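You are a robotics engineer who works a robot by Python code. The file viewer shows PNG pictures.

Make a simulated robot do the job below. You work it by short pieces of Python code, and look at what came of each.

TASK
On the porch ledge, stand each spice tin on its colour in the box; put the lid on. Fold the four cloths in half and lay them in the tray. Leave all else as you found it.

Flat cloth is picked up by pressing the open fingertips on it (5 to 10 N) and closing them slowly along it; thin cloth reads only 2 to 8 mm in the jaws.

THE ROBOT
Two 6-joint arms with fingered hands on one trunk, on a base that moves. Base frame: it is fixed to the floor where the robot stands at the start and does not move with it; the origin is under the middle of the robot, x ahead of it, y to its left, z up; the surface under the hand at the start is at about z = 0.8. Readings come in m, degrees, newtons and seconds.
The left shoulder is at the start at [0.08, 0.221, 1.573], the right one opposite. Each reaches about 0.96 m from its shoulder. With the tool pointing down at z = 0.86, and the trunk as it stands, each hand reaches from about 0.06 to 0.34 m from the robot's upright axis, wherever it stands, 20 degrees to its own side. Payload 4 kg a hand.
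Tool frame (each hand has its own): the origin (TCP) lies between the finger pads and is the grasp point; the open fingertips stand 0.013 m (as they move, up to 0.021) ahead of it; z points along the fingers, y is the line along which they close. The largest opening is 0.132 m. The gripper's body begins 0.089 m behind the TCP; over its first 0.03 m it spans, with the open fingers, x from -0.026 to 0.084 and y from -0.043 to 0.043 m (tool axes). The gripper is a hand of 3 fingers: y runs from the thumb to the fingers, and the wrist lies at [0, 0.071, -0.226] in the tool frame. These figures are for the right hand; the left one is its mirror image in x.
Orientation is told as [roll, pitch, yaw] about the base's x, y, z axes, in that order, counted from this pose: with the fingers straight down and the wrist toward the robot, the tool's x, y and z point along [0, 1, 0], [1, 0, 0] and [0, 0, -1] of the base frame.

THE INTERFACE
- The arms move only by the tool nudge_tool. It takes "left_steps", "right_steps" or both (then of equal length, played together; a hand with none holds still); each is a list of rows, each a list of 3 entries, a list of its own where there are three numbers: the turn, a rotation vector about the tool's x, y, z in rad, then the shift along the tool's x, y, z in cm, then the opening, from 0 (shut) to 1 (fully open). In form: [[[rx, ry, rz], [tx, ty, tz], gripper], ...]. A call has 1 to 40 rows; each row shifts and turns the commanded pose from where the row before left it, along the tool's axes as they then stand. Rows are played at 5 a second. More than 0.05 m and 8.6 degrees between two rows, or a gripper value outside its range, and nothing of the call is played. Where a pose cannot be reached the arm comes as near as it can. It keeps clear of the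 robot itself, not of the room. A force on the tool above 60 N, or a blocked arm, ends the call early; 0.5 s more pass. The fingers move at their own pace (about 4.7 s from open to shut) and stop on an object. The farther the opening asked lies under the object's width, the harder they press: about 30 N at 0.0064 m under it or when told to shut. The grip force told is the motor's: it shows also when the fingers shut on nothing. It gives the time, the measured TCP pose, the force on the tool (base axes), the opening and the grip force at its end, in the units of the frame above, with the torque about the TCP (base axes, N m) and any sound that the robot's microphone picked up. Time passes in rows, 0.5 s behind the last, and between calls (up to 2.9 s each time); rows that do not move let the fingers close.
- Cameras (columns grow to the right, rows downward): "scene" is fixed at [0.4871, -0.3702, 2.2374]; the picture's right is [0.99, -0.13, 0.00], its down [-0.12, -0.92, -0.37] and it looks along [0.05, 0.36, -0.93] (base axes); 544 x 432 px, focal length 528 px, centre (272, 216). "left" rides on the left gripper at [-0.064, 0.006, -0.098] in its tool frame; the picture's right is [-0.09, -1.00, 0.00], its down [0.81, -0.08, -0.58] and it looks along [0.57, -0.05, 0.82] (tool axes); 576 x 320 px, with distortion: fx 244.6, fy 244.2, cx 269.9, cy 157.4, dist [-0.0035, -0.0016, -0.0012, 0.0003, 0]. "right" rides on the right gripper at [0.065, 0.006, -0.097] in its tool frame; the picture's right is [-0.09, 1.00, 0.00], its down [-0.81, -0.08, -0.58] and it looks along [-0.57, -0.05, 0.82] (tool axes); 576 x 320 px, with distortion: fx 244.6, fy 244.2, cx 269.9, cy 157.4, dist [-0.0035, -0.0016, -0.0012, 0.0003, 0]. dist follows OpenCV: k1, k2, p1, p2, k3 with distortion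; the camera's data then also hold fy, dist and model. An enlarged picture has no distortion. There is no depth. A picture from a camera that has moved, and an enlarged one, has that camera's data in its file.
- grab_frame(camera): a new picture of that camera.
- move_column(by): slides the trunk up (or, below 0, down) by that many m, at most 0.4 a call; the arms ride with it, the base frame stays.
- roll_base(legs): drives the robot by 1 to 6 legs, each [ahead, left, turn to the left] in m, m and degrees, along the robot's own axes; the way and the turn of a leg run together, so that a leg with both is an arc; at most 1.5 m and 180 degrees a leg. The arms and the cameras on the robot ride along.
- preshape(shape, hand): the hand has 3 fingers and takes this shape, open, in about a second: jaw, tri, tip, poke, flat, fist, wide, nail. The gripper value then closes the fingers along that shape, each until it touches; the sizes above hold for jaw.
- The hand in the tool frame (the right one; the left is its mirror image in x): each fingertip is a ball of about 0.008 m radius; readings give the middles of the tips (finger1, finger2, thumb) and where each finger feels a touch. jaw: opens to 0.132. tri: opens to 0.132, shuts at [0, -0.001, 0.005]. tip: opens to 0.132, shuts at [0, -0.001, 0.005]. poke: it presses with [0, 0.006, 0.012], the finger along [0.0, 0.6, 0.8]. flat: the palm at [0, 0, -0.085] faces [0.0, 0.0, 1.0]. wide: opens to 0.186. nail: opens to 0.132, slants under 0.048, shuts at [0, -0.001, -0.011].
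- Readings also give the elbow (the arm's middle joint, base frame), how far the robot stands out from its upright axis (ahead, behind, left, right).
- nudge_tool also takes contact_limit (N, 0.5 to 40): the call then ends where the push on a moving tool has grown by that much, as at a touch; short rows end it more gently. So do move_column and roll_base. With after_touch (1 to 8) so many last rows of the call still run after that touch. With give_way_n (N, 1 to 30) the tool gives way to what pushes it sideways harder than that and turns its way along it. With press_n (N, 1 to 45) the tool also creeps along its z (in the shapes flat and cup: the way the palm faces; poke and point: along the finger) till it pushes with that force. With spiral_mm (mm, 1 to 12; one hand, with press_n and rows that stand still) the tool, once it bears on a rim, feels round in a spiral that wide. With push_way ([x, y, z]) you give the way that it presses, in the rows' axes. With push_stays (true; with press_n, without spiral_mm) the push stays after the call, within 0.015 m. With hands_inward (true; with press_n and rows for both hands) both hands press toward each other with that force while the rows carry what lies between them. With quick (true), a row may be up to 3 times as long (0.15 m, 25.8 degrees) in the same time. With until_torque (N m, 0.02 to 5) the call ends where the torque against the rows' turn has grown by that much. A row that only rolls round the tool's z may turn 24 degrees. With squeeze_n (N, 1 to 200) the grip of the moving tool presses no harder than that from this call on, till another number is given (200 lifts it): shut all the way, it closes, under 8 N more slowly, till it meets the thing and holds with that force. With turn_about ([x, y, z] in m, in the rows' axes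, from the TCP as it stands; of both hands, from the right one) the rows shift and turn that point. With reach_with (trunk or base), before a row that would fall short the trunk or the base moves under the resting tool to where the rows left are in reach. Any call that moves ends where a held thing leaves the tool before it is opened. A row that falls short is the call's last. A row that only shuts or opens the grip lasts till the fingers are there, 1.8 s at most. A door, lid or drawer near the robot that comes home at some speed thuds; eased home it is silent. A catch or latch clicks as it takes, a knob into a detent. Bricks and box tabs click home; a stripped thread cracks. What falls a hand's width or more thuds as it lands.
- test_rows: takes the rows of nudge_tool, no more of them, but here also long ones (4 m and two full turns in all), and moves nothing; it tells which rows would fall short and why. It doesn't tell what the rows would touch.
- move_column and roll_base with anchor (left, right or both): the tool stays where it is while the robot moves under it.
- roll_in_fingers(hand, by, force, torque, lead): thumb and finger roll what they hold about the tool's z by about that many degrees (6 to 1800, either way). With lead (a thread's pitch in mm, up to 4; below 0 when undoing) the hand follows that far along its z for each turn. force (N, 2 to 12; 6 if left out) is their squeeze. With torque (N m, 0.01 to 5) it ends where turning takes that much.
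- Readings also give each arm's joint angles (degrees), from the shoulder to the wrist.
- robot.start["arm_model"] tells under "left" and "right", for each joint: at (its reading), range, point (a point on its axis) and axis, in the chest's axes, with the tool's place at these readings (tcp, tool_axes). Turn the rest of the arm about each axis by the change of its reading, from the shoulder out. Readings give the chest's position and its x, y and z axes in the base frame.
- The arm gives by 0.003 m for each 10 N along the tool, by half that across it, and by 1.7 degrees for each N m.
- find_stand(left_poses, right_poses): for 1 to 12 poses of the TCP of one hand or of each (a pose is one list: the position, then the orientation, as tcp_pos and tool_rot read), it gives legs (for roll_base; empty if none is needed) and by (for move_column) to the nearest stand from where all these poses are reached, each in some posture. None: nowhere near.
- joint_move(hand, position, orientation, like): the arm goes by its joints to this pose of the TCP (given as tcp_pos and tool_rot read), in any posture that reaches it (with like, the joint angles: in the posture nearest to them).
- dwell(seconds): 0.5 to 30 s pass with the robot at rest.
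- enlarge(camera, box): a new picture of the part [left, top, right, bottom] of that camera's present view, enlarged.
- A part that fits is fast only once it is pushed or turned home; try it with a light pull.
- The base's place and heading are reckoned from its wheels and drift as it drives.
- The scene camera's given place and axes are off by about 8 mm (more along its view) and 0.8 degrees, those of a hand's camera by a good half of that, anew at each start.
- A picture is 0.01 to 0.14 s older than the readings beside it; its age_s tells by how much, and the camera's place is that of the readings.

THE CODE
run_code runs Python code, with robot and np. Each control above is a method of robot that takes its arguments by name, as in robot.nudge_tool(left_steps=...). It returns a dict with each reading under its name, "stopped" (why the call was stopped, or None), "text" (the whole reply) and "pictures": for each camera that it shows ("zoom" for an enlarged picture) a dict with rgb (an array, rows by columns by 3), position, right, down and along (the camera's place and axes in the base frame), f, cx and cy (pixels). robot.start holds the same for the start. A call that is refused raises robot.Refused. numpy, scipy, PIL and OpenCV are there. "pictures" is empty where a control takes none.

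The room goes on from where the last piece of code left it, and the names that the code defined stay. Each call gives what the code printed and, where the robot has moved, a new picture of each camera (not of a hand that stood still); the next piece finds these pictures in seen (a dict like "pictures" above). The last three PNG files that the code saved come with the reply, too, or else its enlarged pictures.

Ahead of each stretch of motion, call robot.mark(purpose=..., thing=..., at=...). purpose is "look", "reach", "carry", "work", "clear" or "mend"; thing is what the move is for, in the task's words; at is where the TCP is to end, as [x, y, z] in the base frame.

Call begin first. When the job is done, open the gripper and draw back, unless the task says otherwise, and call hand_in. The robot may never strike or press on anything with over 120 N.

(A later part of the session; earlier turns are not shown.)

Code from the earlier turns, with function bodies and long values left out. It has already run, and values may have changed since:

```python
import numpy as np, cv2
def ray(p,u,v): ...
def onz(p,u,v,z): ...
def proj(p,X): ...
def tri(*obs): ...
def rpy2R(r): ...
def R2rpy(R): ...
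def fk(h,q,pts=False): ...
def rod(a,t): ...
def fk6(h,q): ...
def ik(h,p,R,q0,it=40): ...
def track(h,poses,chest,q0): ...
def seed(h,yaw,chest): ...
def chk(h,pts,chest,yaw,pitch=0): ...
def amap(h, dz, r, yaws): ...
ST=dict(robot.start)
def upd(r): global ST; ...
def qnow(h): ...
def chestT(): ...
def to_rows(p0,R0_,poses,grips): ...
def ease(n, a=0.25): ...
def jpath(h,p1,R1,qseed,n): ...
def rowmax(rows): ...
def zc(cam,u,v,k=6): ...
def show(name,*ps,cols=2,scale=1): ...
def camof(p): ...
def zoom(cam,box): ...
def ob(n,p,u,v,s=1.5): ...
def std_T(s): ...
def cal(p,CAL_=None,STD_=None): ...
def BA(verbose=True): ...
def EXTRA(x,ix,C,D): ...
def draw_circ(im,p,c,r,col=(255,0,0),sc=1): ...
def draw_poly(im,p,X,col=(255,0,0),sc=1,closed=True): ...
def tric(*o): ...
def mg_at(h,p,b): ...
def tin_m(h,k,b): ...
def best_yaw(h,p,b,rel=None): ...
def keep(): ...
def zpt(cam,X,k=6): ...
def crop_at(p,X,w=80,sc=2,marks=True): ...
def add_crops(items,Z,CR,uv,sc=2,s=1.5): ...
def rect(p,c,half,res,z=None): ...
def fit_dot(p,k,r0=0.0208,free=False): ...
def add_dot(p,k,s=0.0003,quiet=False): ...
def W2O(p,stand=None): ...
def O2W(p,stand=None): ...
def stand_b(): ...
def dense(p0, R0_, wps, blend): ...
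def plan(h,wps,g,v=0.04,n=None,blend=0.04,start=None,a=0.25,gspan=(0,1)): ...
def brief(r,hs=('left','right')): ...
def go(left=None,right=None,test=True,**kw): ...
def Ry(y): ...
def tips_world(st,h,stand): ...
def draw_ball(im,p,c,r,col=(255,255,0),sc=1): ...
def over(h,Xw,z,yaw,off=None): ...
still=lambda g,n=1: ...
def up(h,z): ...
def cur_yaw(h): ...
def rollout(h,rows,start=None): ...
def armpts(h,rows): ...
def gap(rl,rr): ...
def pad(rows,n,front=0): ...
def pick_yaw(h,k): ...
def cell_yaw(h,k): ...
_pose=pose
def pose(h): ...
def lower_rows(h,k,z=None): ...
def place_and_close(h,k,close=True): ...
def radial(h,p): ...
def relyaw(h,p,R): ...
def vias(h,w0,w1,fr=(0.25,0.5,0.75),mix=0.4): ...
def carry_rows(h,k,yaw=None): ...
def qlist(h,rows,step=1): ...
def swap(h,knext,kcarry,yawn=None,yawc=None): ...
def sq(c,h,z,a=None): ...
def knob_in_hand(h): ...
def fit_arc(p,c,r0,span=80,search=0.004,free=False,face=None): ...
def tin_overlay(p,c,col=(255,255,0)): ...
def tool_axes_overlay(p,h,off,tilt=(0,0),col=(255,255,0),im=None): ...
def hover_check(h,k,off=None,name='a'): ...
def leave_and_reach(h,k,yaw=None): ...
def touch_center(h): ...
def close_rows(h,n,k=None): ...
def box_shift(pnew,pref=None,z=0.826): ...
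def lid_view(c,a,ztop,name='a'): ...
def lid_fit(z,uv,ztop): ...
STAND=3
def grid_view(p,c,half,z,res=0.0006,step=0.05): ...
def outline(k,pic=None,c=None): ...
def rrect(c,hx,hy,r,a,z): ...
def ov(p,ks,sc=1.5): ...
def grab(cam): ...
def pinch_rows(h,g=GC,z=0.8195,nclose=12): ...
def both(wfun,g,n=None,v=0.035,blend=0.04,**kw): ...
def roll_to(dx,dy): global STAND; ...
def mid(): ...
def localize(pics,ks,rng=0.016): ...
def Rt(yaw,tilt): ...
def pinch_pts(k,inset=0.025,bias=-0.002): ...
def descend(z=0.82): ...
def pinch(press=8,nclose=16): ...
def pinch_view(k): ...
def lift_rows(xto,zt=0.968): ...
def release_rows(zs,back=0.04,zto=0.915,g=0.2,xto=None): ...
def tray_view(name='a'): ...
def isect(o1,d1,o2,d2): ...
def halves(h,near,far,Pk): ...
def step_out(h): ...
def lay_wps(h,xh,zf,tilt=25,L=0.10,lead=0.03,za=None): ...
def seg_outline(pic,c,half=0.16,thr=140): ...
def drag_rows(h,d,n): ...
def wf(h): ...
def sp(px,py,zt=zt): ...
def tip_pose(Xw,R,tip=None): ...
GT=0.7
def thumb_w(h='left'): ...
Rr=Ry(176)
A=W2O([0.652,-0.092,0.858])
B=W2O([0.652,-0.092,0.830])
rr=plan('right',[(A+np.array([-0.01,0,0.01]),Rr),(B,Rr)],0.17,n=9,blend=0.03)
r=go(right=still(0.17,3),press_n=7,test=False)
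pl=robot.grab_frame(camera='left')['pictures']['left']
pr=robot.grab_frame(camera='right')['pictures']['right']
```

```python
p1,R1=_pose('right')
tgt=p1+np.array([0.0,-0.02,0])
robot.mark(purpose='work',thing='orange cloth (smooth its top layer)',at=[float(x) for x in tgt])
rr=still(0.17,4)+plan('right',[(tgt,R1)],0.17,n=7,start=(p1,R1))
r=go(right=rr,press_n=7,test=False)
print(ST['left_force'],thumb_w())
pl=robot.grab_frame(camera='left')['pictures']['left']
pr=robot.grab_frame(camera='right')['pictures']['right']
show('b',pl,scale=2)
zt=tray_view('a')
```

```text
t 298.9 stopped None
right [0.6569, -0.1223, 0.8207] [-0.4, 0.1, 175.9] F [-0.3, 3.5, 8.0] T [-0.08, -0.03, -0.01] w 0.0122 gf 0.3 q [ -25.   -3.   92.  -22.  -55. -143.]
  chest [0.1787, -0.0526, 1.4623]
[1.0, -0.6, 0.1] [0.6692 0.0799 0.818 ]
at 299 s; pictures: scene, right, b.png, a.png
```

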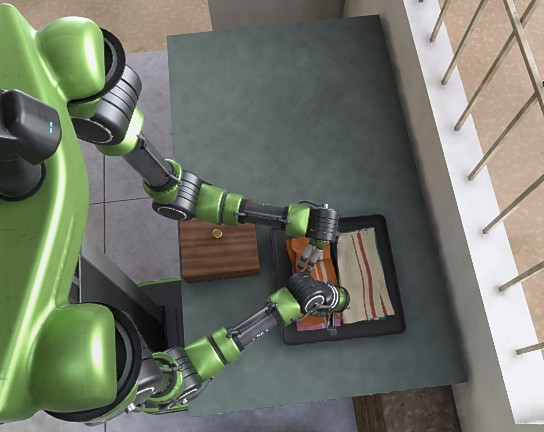

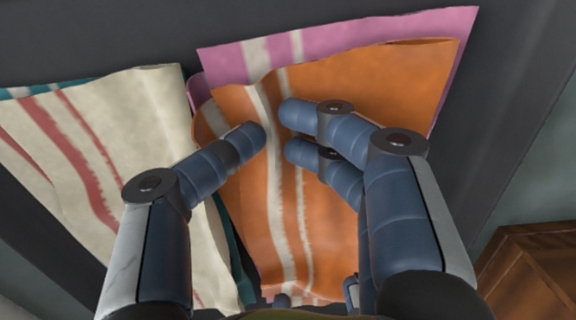

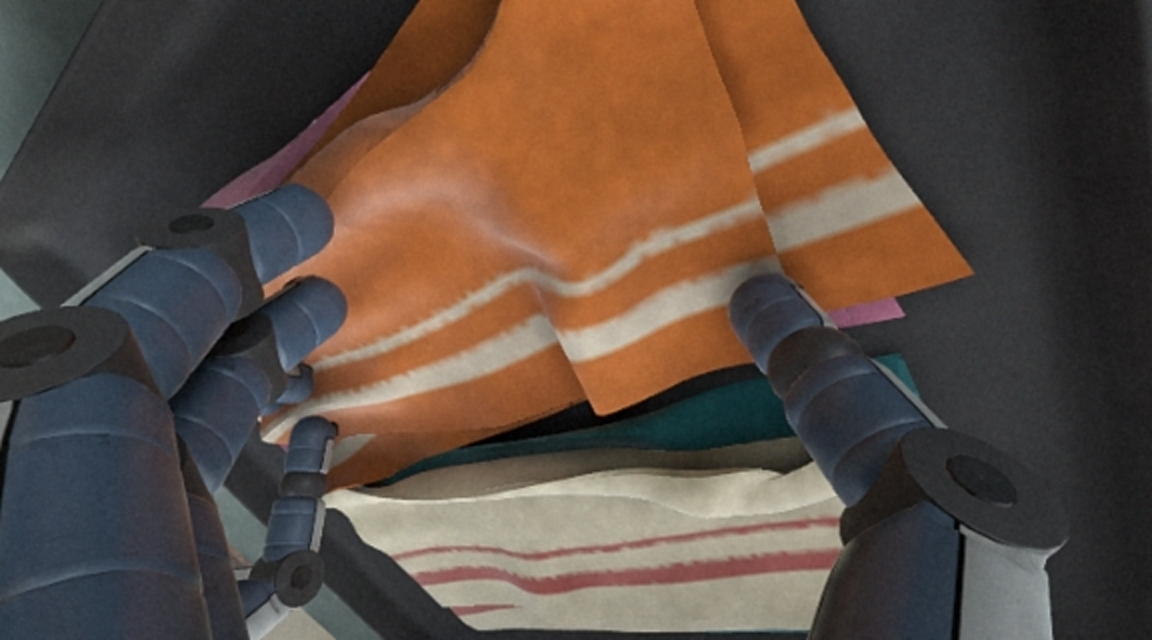

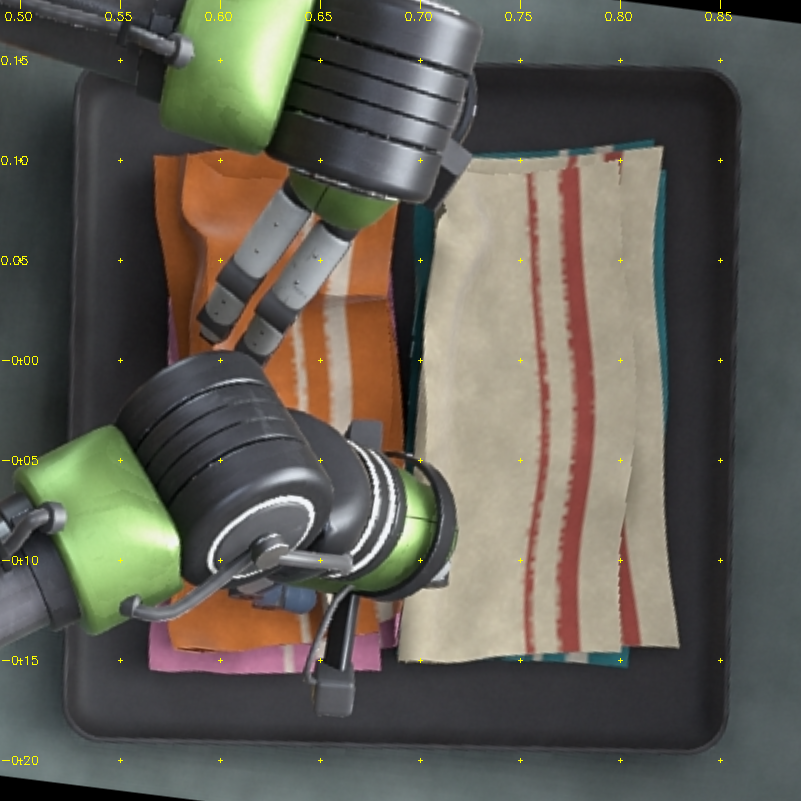

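```python
z=zc('left',385,150,5)
show('b',z,scale=1)
print(z['rgb'].shape)
```

```text
(320, 576, 3)
at 299 s; pictures: b.png
```

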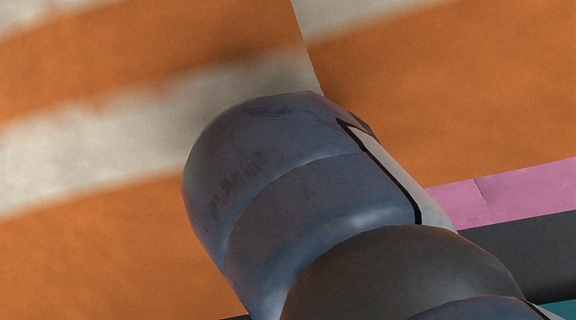

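```python
for uv in [(291,0),(324,95)]:
    print(onz(z,*uv,0.8105))
print(thumb_w())
```

```text
[0.6645 0.0741 0.8105]
[0.6756 0.0732 0.8105]
[0.6692 0.0799 0.818 ]
at 299 s; pictures: none, as the robot has not moved
```

```python
zc_=cal(z)
for uv in [(291,0),(324,95)]:
    print(onz(zc_,*uv,0.8105))
pl['cam']='left'; pl['stand']=STAND
q=cal(pl)
for nm,uv,zz in [('bottom corner',(973/2,272/2),0.808),('edge top',(695/2,0),0.811),('bottom edge',(795/2,0),0.808)]:
    print(nm,onz(q,*uv,zz))
```

```text
[0.6524 0.086  0.8105]
[0.6629 0.0855 0.8105]
bottom corner [0.6779 0.1199 0.808 ]
edge top [0.5998 0.0893 0.811 ]
bottom edge [0.6094 0.1047 0.808 ]
at 299 s; pictures: none, as the robot has not moved
```

```python
p1,R1=_pose('left')
tgt=p1+np.array([-0.002,0.028,0])
robot.mark(purpose='work',thing='orange cloth (smooth its top corner)',at=[float(x) for x in tgt])
rl=still(GT,2)+plan('left',[(tgt,R1)],GT,n=8,start=(p1,R1))
r=go(left=rl,press_n=3,push_way=[float(x) for x in R1.T@np.array([0,0,-1.])],test=False)
print(ST['right_force'],thumb_w())
pl=robot.grab_frame(camera='left')['pictures']['left']
show('b',pl,scale=2)
zt=tray_view('a')
```

```text
t 301.7 stopped None
left [0.6437, 0.0535, 0.8365] [-0.1, -18.0, -130.1] F [1.6, -3.2, 2.9] T [-0.09, 0.02, -0.16] w 0.0912 gf 0.2 q [ -16.    3.   90.  -20.  -85. -114.]
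  chest [0.1786, -0.0528, 1.4624]
[-0.9, 4.8, 8.1] [0.6651 0.1049 0.8151]
at 302 s; pictures: scene, left, b.png, a.png
```

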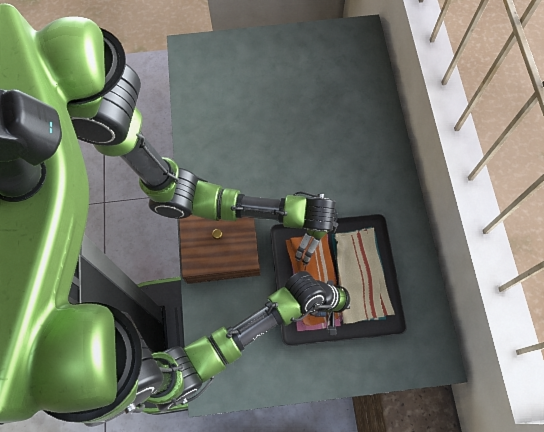

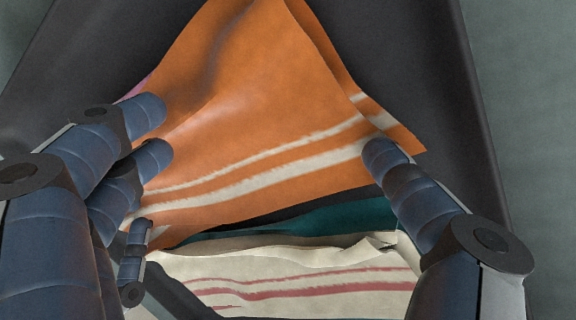

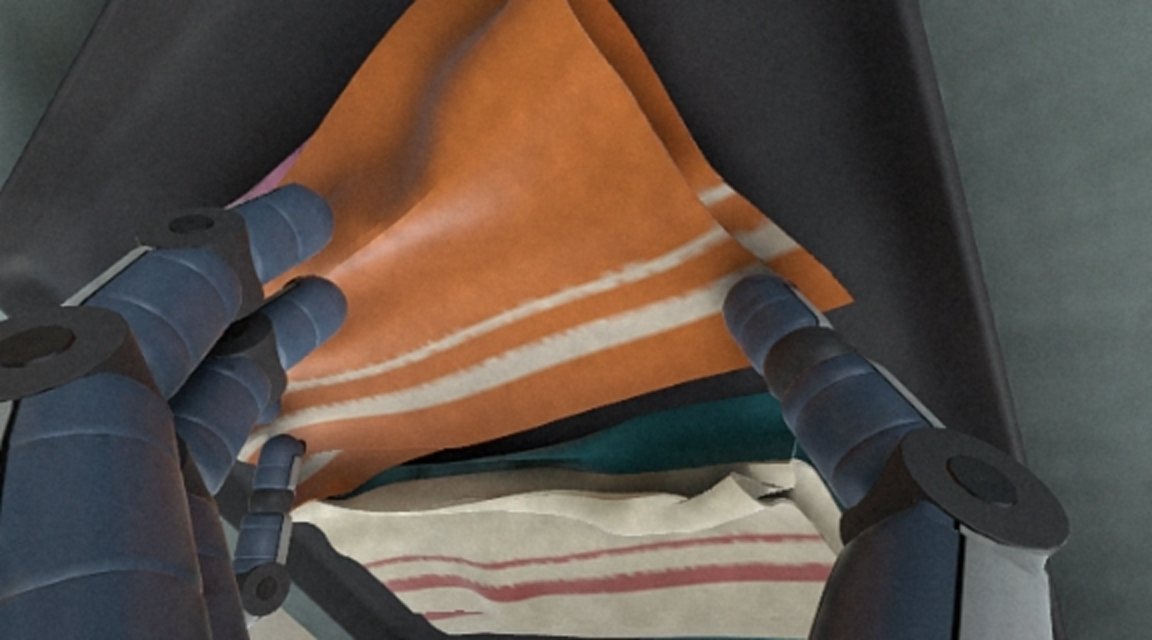

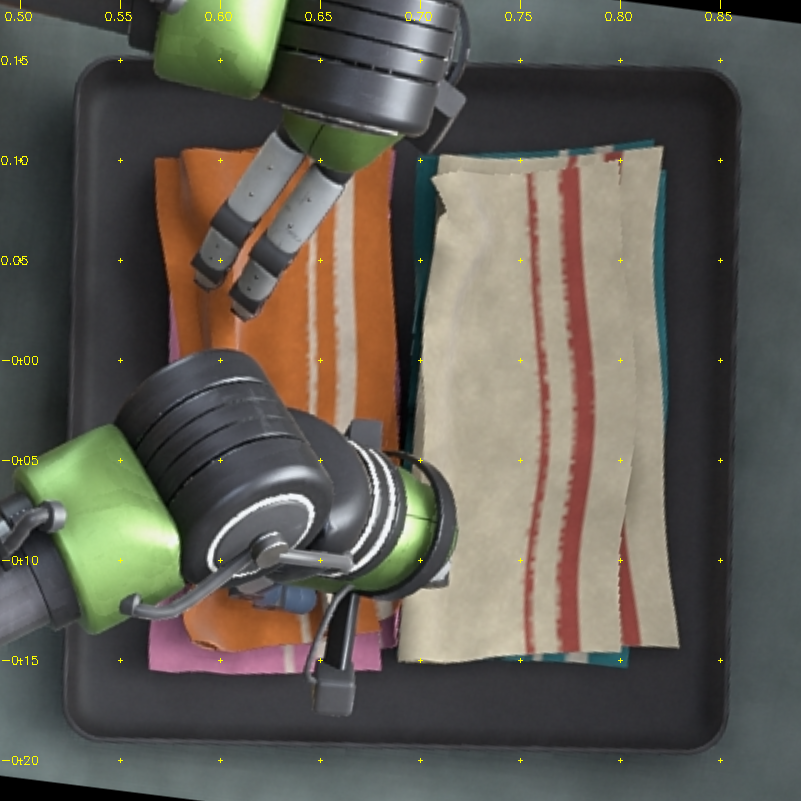

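```python
pL,RL=_pose('left'); pR,RR=_pose('right')
endL=np.array([0.56,0.15,0.99]); endR=np.array([0.54,-0.20,0.97])
def two(n):
    rl=plan('left',[(pL+[0,0,0.05],RL),(endL,Ry(-140))],(GT,1.0),n=n,start=(pL,RL),blend=0.03,gspan=(0.3,1))
    rr=plan('right',[(pR+[0,0,0.05],RR),(endR,Ry(165))],(0.24,1.0),n=n,start=(pR,RR),blend=0.03,gspan=(0.3,1))
    return rl,rr
rl,rr=two(14)
print(np.round([r_[1] for r_ in rr],2))
print(gap(rl,rr)); print(robot.test_rows(left_steps=rl,right_steps=rr)['text'])
```

```text
[[-0.   -0.   -0.53]
 [-0.   -0.   -1.09]
 [ 0.06  0.08 -1.59]
 [ 0.36  0.47 -1.66]
 [ 0.68  0.89 -1.39]
 [ 0.98  1.21 -1.16]
 [ 1.03  1.23 -1.14]
 [ 1.06  1.2  -1.14]
 [ 1.09  1.18 -1.14]
 [ 1.11  1.16 -1.14]
 [ 1.13  1.13 -1.14]
 [ 0.96  0.92 -0.94]
 [ 0.64  0.59 -0.62]
 [ 0.31  0.28 -0.29]]
(np.float64(0.177), 1, np.float64(14.4), np.float64(14.0))
every row is in reach
left fingertips at the last pose, as now bent (base frame): [[0.51, 0.124, 0.984], [0.526, 0.106, 0.984], [0.6, 0.185, 0.985]]
right fingertips at the last pose, as now bent (base frame): [[0.524, -0.209, 0.963], [0.53, -0.186, 0.962], [0.551, -0.204, 0.964]]
at 302 s; pictures: scene
```

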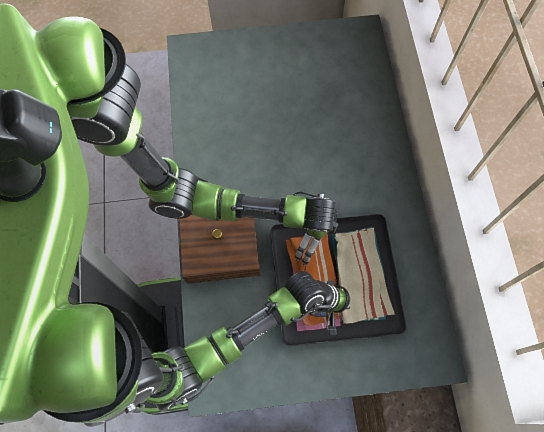

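```python
robot.mark(purpose='clear',thing='orange cloth',at=[float(x) for x in endL])
rl,rr=two(15)
r=go(left=rl,right=rr)
d=keep()
zt=tray_view('a')
```

```text
t 305.1 stopped None
left [0.5598, 0.1505, 0.9894] [-0.1, -0.2, -139.5] F [0.4, -0.1, -0.6] T [-0.01, 0.03, 0.0] w 0.1319 gf 0.1 q [ -14.  -16.  133.  -32.  -92. -134.]
right [0.5398, -0.2015, 0.9665] [0.4, 0.0, 165.2] F [-0.3, -0.1, -0.5] T [-0.02, -0.04, -0.01] w 0.1319 gf 0.1 q [ -23.  -21.  133.  -24.  -80. -145.]
  chest [0.1783, -0.0531, 1.4623]
at 305 s; pictures: scene, right, left, a.png
```

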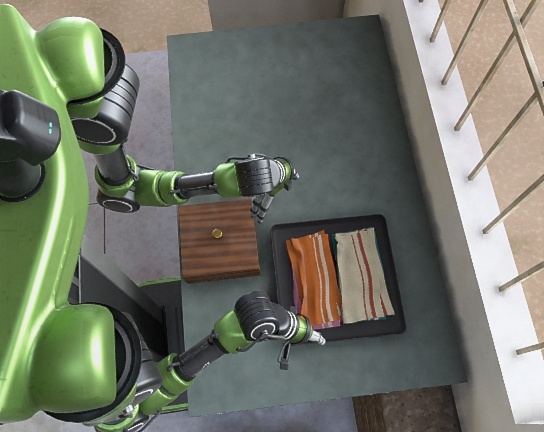

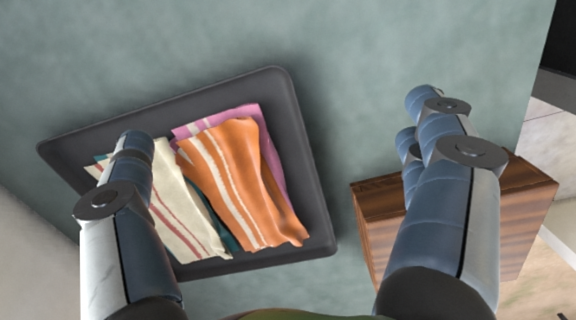

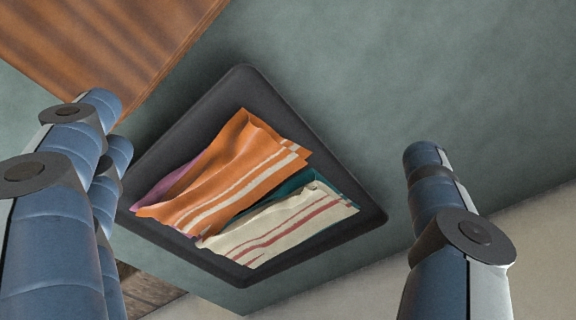

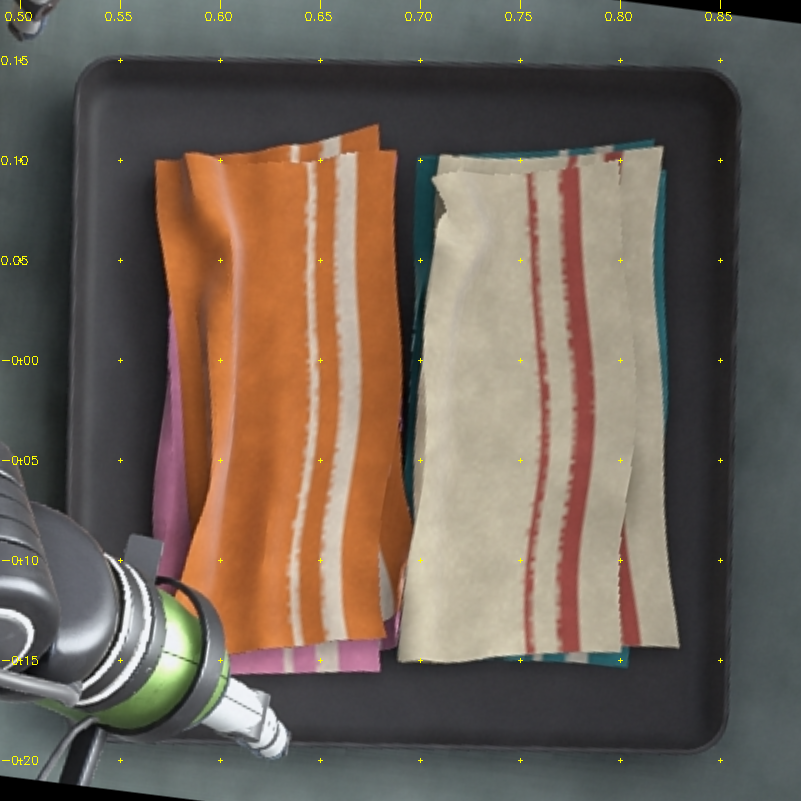

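```python
zl=zoom('left',[120,90,380,280]); zr=zoom('right',[70,90,330,280])
show('b',zl,scale=2); show('c',zr,scale=2)
zr2=zc('right',185,140,6); zl2=zc('left',205,238,6); zl3=zc('left',255,130,5); zr3=zc('right',250,130,6)
show('d',zr2,zl2,zl3,zr3)
print(zl['rgb'].shape)
```

```text
(320, 576, 3)
at 305 s; pictures: b.png, c.png, d.png
```

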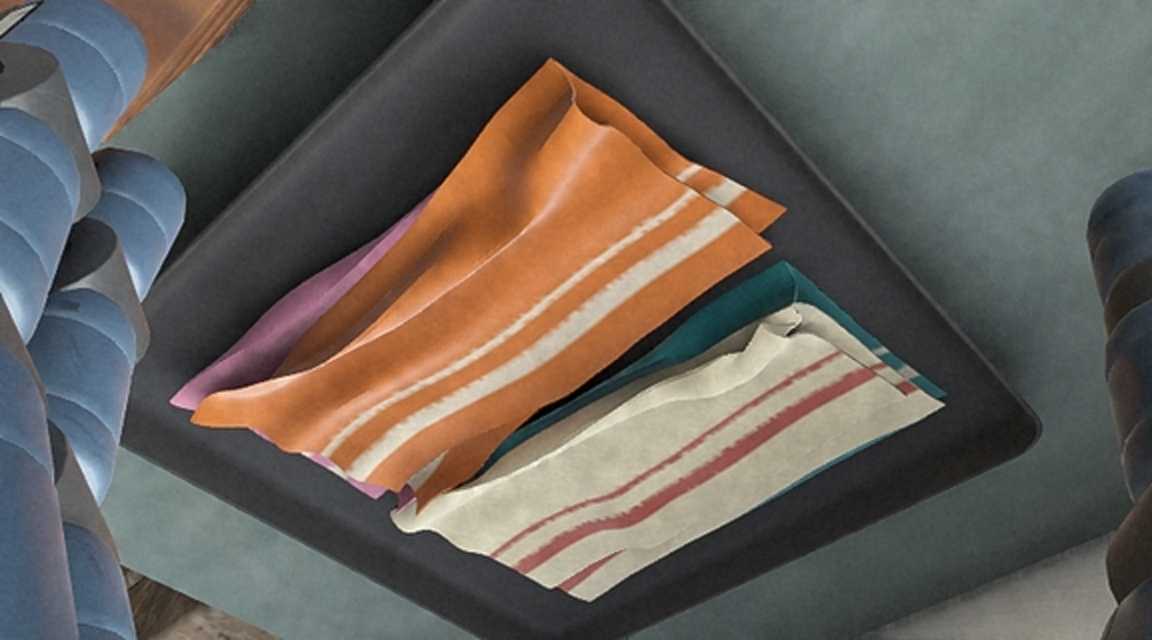

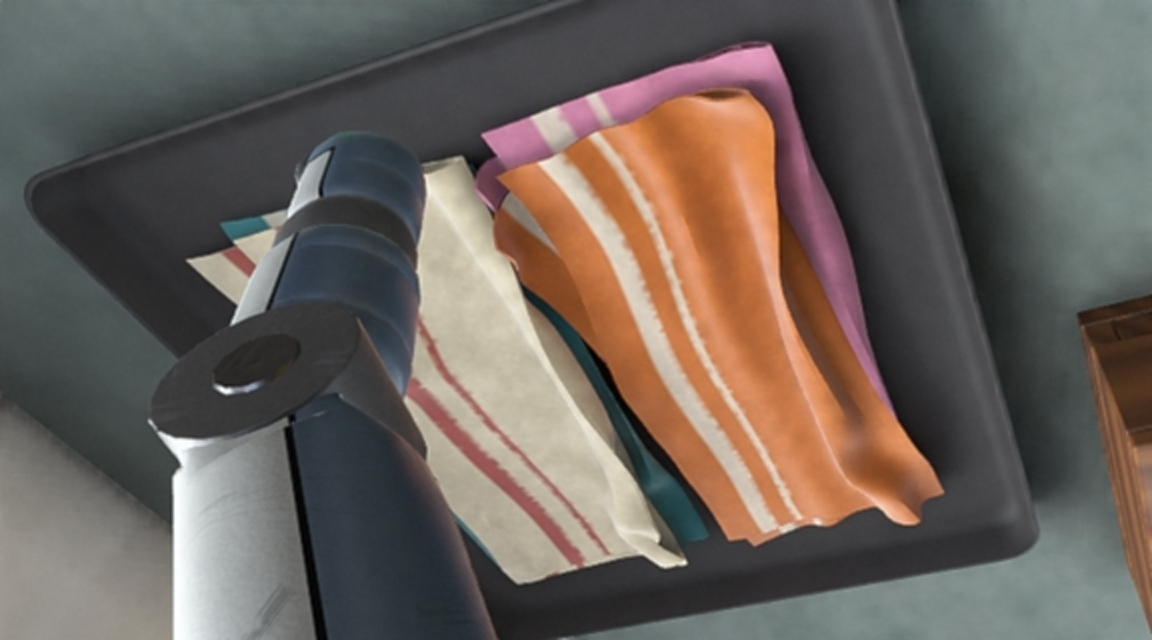

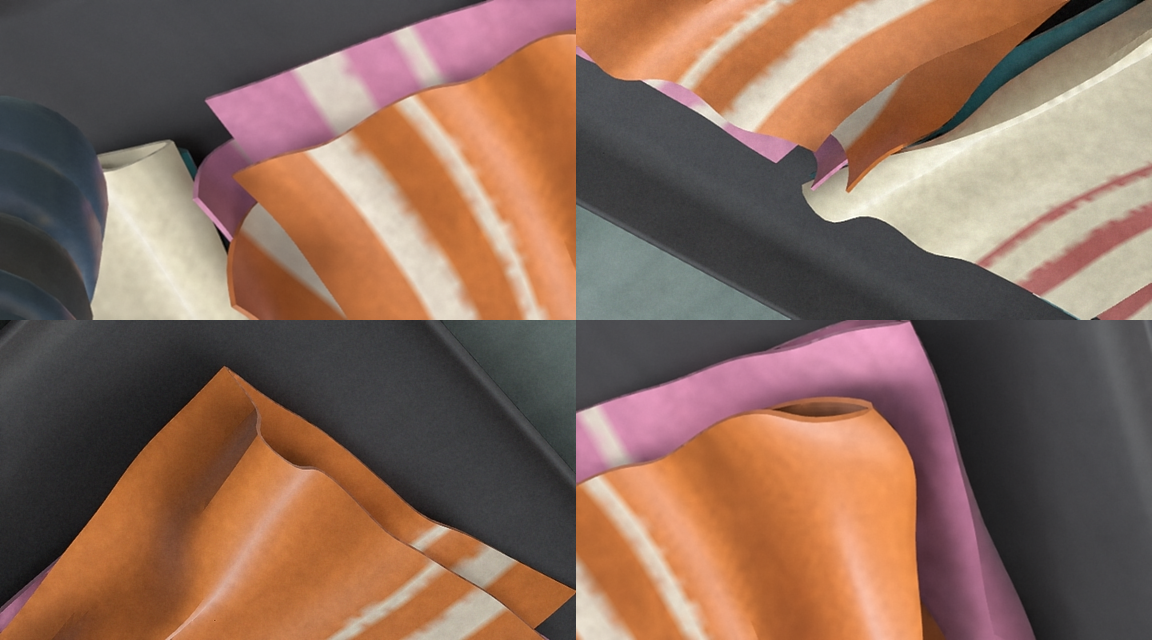

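```python
L=cal(zl);Rr_=cal(zr);L2=cal(zl2);R2=cal(zr2);L3=cal(zl3);R3=cal(zr3)
def T2(*a):
    rays=[ray(p,u,v) for p,u,v in a]
    A=sum(np.eye(3)-np.outer(d,d) for o,d in rays); b=sum((np.eye(3)-np.outer(d,d))@o for o,d in rays)
    X=np.linalg.solve(A,b); return X.round(4),[round(float(np.linalg.norm(np.cross(X-o,d))),4) for o,d in rays]
print('crest right end',T2((L,192/2,418/2),(R3,870-576,402-320)))
print('crest left end',T2((L,573/2,98/2),(Rr_,918/2,523/2)))
print('crest left base',T2((L,553/2,59/2),(Rr_,943/2,492/2)))
print('top left corner',T2((L,772/2,246/2),(Rr_,724/2,541/2)))
print('bottom left corner',T2((L,787/2,209/2),(Rr_,753/2,546/2)))
print('top right corner',T2((L2,797-576,145),(R2,235,176)))
print('bottom right corner',T2((L2,850-576,191),(R2,232,305)))
print('pink top right',T2((L2,778-576,162),(R2,205,100)))
print('pink bottom right',T2((L2,812-576,190),(R2,195,200)))
print('pink crest right',T2((L,170/2,404/2),(R3,908-576,322-320)))
print('beige bottom right',T2((L,590/2,602/2),(Rr_,187/2,260/2)))
```

```text
crest right end (array([ 0.577 , -0.1485,  0.8254]), [0.0002, 0.0002])
crest left end (array([0.58  , 0.0977, 0.8248]), [0.001, 0.001])
crest left base (array([0.567 , 0.0975, 0.8105]), [0.0007, 0.0007])
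top left corner (array([0.6884, 0.1044, 0.8075]), [0.0009, 0.0009])
bottom left corner (array([0.6783, 0.1192, 0.8041]), [0.0002, 0.0002])
top right corner (array([ 0.6799, -0.1399,  0.8122]), [0.0017, 0.0017])
bottom right corner (array([ 0.6879, -0.12  ,  0.8308]), [0.0005, 0.0005])
pink top right (array([ 0.6817, -0.1554,  0.8074]), [0.0005, 0.0005])
pink bottom right (array([ 0.6876, -0.1407,  0.821 ]), [0.0004, 0.0004])
pink crest right (array([ 0.5668, -0.158 ,  0.8177]), [0.0007, 0.0007])
beige bottom right (array([ 0.8309, -0.1412,  0.8054]), [0.001, 0.001])
at 305 s; pictures: none, as the robot has not moved
```

```python
zs=zc('scene',312,278,4)
S=cal(zs)
ims=[]
for zz in (0.825,0.84):
    ims.append(grid_view(zl,np.array([0.63,-0.02]),0.15,zz,res=0.0006))
    ims.append(grid_view(zs,np.array([0.63,-0.02]),0.15,zz,res=0.0006))
show('a',*ims)
print(L['position'],Rr_['position'])
```

```text
[0.5026 0.203  1.0812] [ 0.5184 -0.254   1.0742]
at 305 s; pictures: a.png
```

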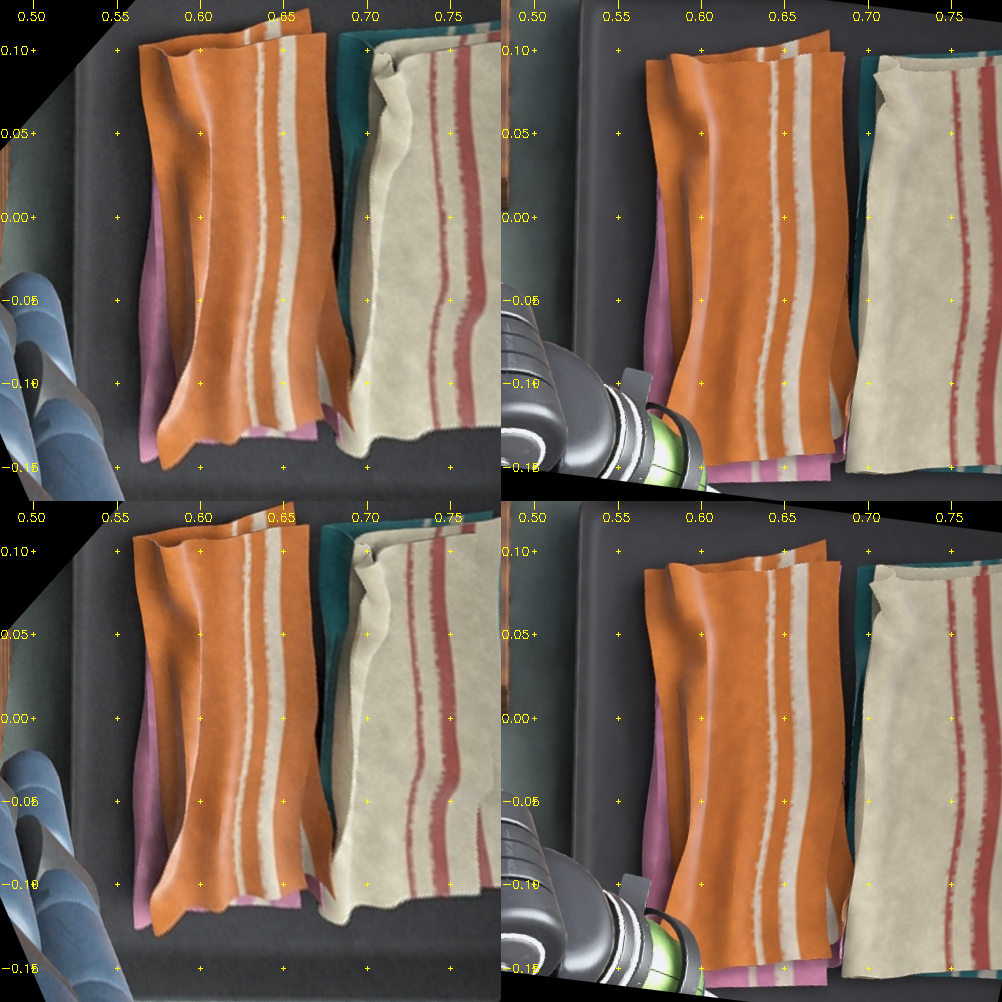

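```python
za=zc('scene',385,310,6); zb=zc('scene',312,295,6)
show('a',grid_view(za,np.array([0.80,-0.12]),0.05,0.808,res=0.0002,step=0.01),grid_view(zb,np.array([0.63,-0.06]),0.08,0.815,res=0.00032,step=0.02))
print(_pose('right'), ST['right_fingertips'])
```

```text
(array([ 0.5398, -0.2015,  0.9665]), array([[-0.2554, -0.9668, -0.0018],
       [-0.9668,  0.2554, -0.0067],
       [ 0.007 ,  0.    , -1.    ]])) [[0.0115, 0.0755, 0.0052], [-0.0128, 0.0739, 0.0053], [0.0, -0.075, 0.0039]]
at 305 s; pictures: a.png
```

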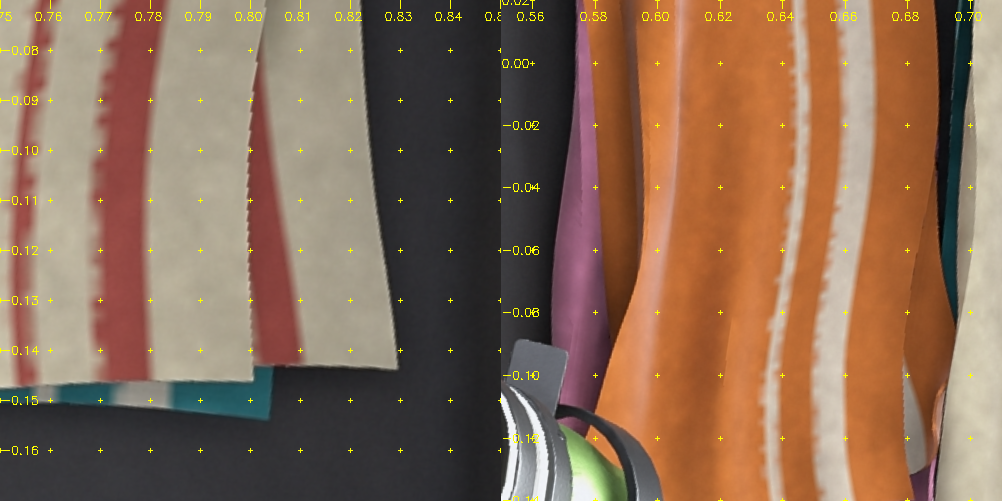

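```python
GS=0.47
Rr=Ry(177)
FM=np.array([0,0.0386,0.005])   # middle of the two fingertips at GS
def tips_w(h='right'):
    p,R=_pose(h); return np.array([O2W(p+R@np.array(t)) for t in ST[h+'_fingertips']]).round(4)
H1,_=tip_pose([0.586,-0.04,0.848],Rr,FM)
robot.mark(purpose='mend',thing='orange cloth (smooth the ruck at its fold)',at=[float(x) for x in H1+[0,0,-0.028]])
rr=plan('right',[(H1+[0,0,0.035],Rr),(H1,Rr)],(1.0,GS),n=14,blend=0.035,start=_pose('right'),gspan=(0,0.85))
print(gap(still(1.0,14),rr))
r=go(right=rr)
print(tips_w(), ST['right_fingertips'])
z1=zoom('right',[160,40,448,200]); show('b',z1,scale=2)
```

```text
(np.float64(0.196), 11, np.float64(14.6), np.float64(15.3))
t 308.5 stopped None
right [0.6302, -0.0517, 0.8533] [0.0, -0.1, 176.7] F [-0.7, 0.3, 0.5] T [-0.07, -0.11, 0.01] w 0.0616 gf 0.1 q [ -37.   -1.   96.  -27.  -65. -135.]
  chest [0.179, -0.0526, 1.4623]
[[ 0.5852 -0.0515  0.8488]
 [ 0.5855 -0.0269  0.848 ]
 [ 0.6637 -0.0416  0.8493]] [[0.0125, 0.0387, 0.0046], [-0.0121, 0.0391, 0.0054], [0.0004, -0.0395, 0.0039]]
at 308 s; pictures: scene, right, b.png
```

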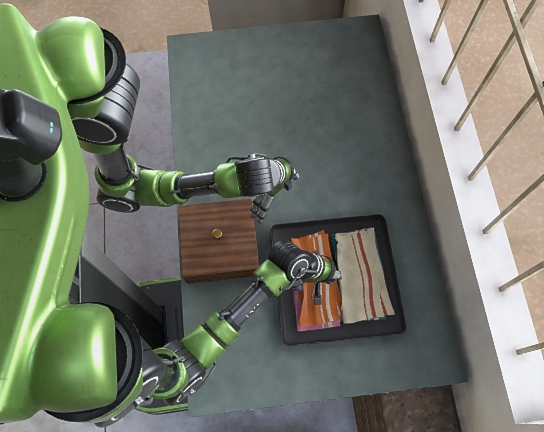

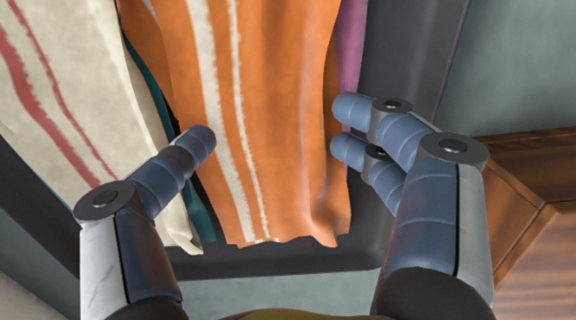

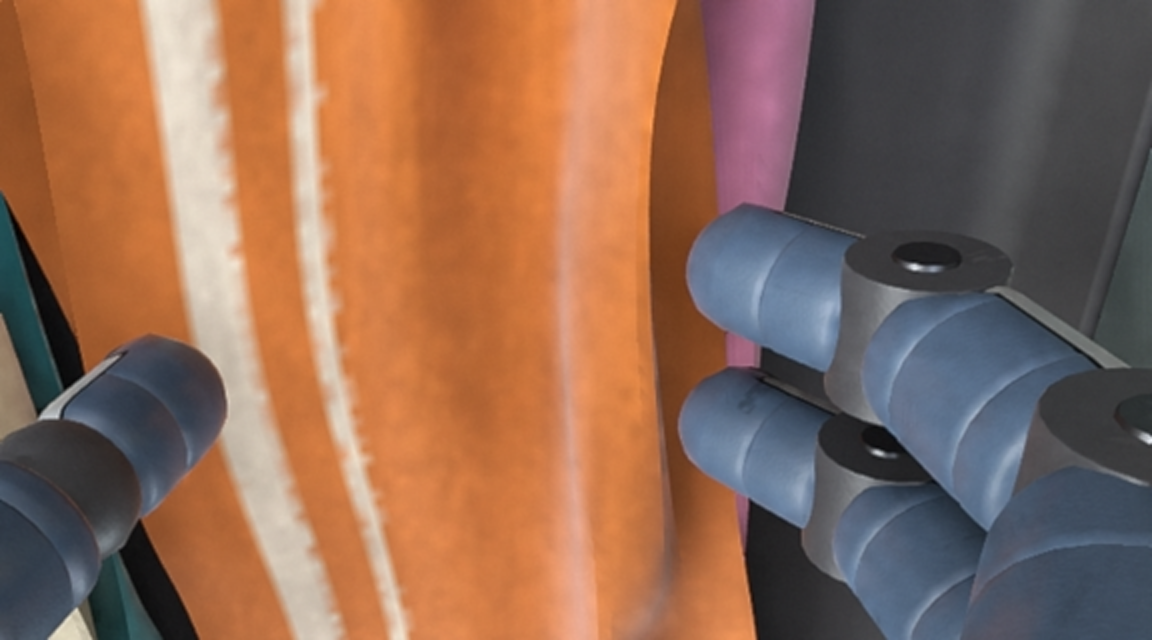

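```python
p1,R1=_pose('right')
tgt=p1+np.array([0.002,0,-0.026])
rr=plan('right',[(tgt,R1)],GS,n=5,start=(p1,R1))
r=go(right=rr)
r=go(right=still(GS,5),press_n=4,test=False)
print(tips_w(), ST['right_fingertips'], [ (k,ST[k]) for k in ST if 'touch' in k])
z1=zoom('right',[120,0,448,200]); show('b',z1,scale=2)
```

```text
t 309.8 stopped None
right [0.6322, -0.0518, 0.8285] [0.0, 0.0, 176.6] F [-0.4, 0.5, 0.7] T [-0.1, -0.02, -0.01] w 0.0619 gf 0.0 q [ -37.   -0.   91.  -28.  -61. -133.]
  chest [0.179, -0.0526, 1.4623]
t 311.2 stopped None
right [0.6325, -0.0515, 0.8227] [0.0, -0.1, 176.7] F [-0.7, 0.5, 0.7] T [-0.1, -0.1, 0.0] w 0.0619 gf 0.1 q [ -37.   -0.   90.  -28.  -60. -132.]
  chest [0.1791, -0.0525, 1.4623]
[[ 0.5875 -0.0512  0.8182]
 [ 0.5878 -0.0266  0.8174]
 [ 0.666  -0.0413  0.8187]] [[0.0125, 0.0387, 0.0046], [-0.0121, 0.0391, 0.0054], [0.0004, -0.0395, 0.0039]] [('left_touch', [[-0.0108, 0.0116, 0.0153], None, None]), ('right_touch', [[0.011, 0.0082, 0.0138], None, [0.0001, -0.0116, 0.0142]])]
at 311 s; pictures: scene, right, b.png
```

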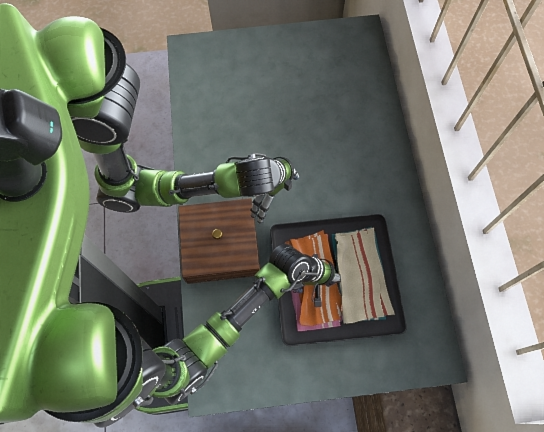

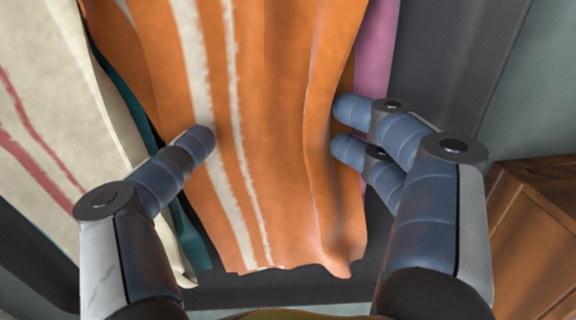

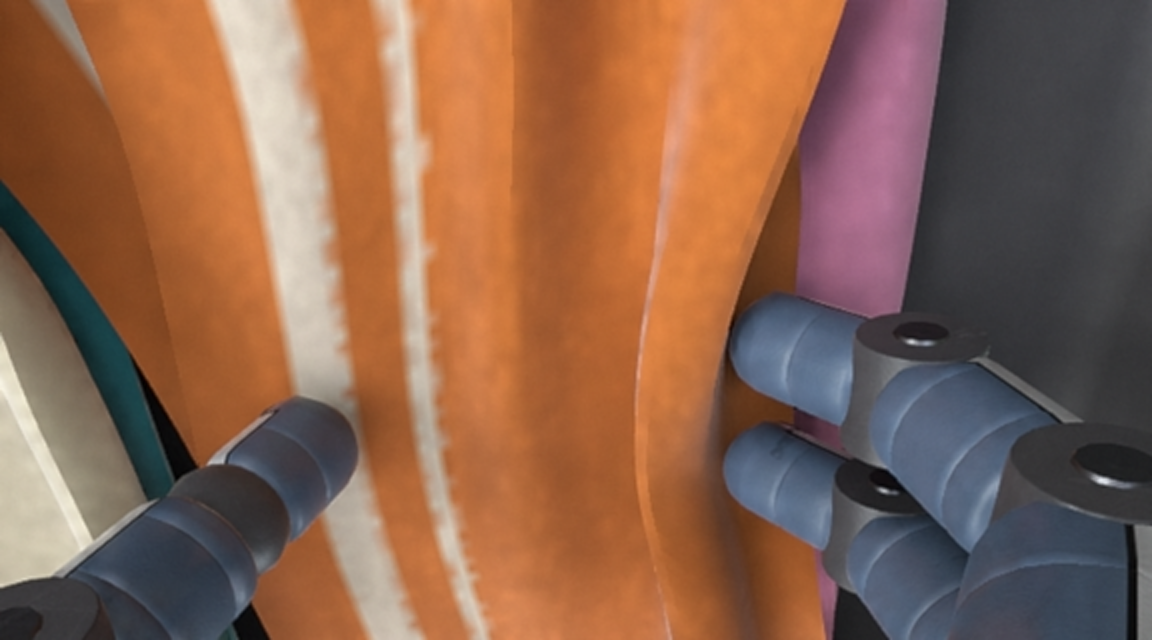

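```python
p1,R1=_pose('right')
tgt=p1+np.array([-0.009,0,0])
robot.mark(purpose='mend',thing='orange cloth (smooth the ruck at its fold)',at=[float(x) for x in tgt])
rr=still(GS,4)+plan('right',[(tgt,R1)],(GS,GS+0.09),n=6,start=(p1,R1))
r=go(right=rr,press_n=5,test=False)
print(tips_w(), r['right_fingertips'], r.get('right_touch'))
zt=tray_view('a')
```

```text
t 314.2 stopped None
right [0.6241, -0.0516, 0.8202] [-0.1, 0.2, 176.6] F [0.4, -0.2, 4.3] T [-0.07, -0.2, -0.01] w 0.0426 gf 2.2 q [ -37.   -1.   91.  -29.  -60. -131.]
  chest [0.1787, -0.0526, 1.4623]
[[ 0.5878 -0.0512  0.8155]
 [ 0.5922 -0.0267  0.8147]
 [ 0.6458 -0.0412  0.8166]] [[0.012, 0.03, 0.0046], [-0.0126, 0.0263, 0.0054], [0.0002, -0.0277, 0.0037]] None
at 314 s; pictures: scene, right, a.png
```

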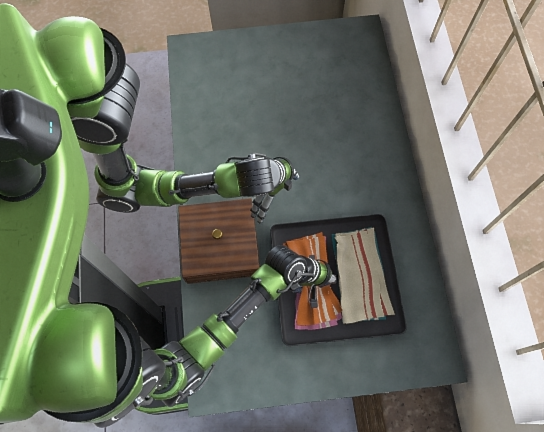

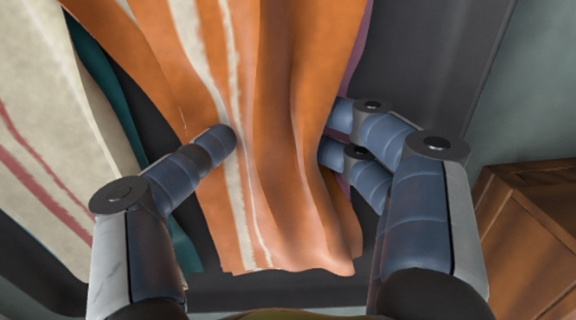

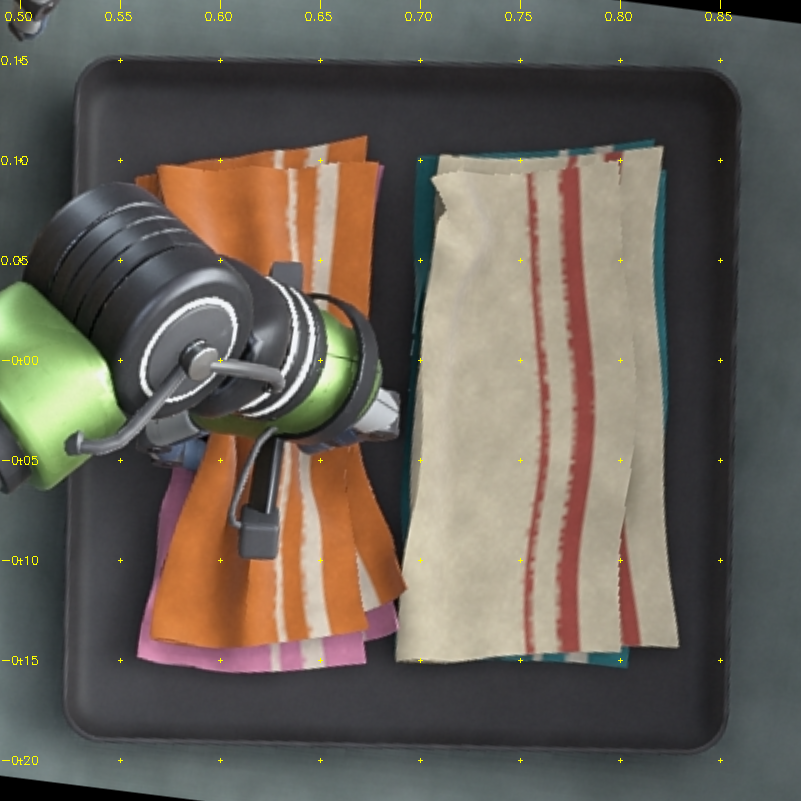

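```python
rr=[[[0,0,0],[0,0,-0.03],g] for g in (0.60,0.60,0.60,0.60,0.60)]+still(0.60,2)
r=go(right=rr,test=False)
print(tips_w(), r['right_fingertips'], r.get('right_touch'))
zt=tray_view('a')
```

```text
t 316.4 stopped None
right [0.624, -0.0513, 0.8209] [0.0, 0.2, 176.7] F [0.3, 0.2, 2.1] T [-0.08, -0.11, -0.01] w 0.0783 gf 0.0 q [ -38.   -1.   91.  -29.  -60. -131.]
  chest [0.179, -0.0526, 1.4623]
[[ 0.5706 -0.0509  0.8155]
 [ 0.5717 -0.0258  0.8158]
 [ 0.6664 -0.0417  0.8164]] [[0.0124, 0.0471, 0.0052], [-0.0127, 0.0467, 0.0049], [0.0005, -0.0484, 0.0047]] None
at 316 s; pictures: scene, right, a.png
```

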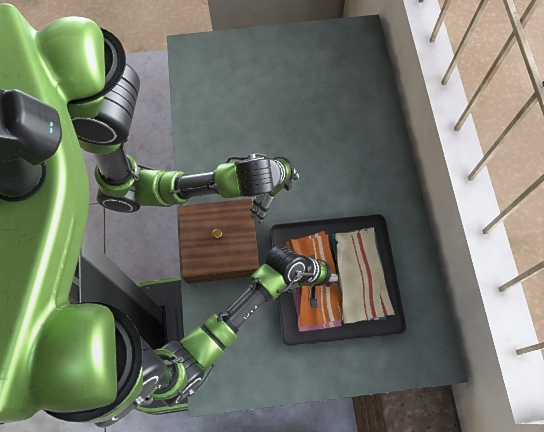

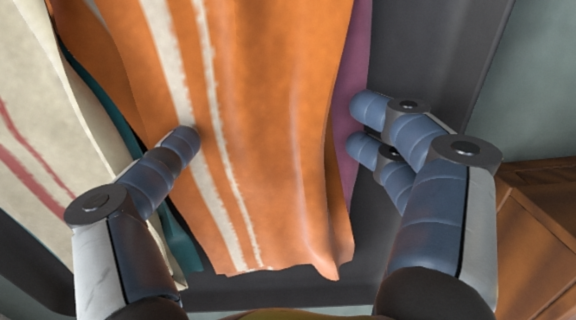

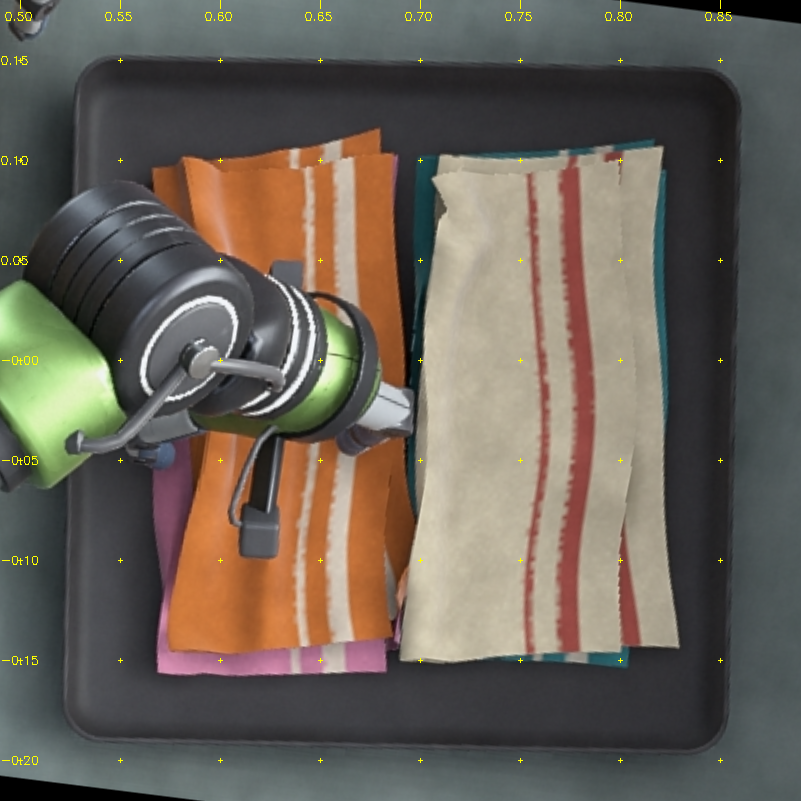

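```python
p1,R1=_pose('right')
tgt=p1+np.array([-0.013,0,0])
robot.mark(purpose='mend',thing='orange and pink cloths (slide clear of the beige fold)',at=[float(x) for x in tgt])
rr=plan('right',[(tgt,R1)],0.60,n=5,start=(p1,R1))
r=go(right=rr,test=False)
print(tips_w(), r['right_fingertips'], r.get('right_touch'))
zt=tray_view('a')
```

```text
t 317.9 stopped None
right [0.6106, -0.0518, 0.8209] [0.0, 0.1, 176.7] F [0.2, 0.5, 1.4] T [-0.1, -0.09, 0.0] w 0.0783 gf 0.1 q [ -39.   -3.   93.  -30.  -61. -130.]
  chest [0.1789, -0.0526, 1.4623]
[[ 0.5572 -0.0518  0.8156]
 [ 0.5583 -0.0267  0.8159]
 [ 0.653  -0.0426  0.8163]] [[0.0124, 0.0471, 0.0052], [-0.0127, 0.0467, 0.0049], [0.0005, -0.0484, 0.0047]] None
at 318 s; pictures: scene, right, a.png
```

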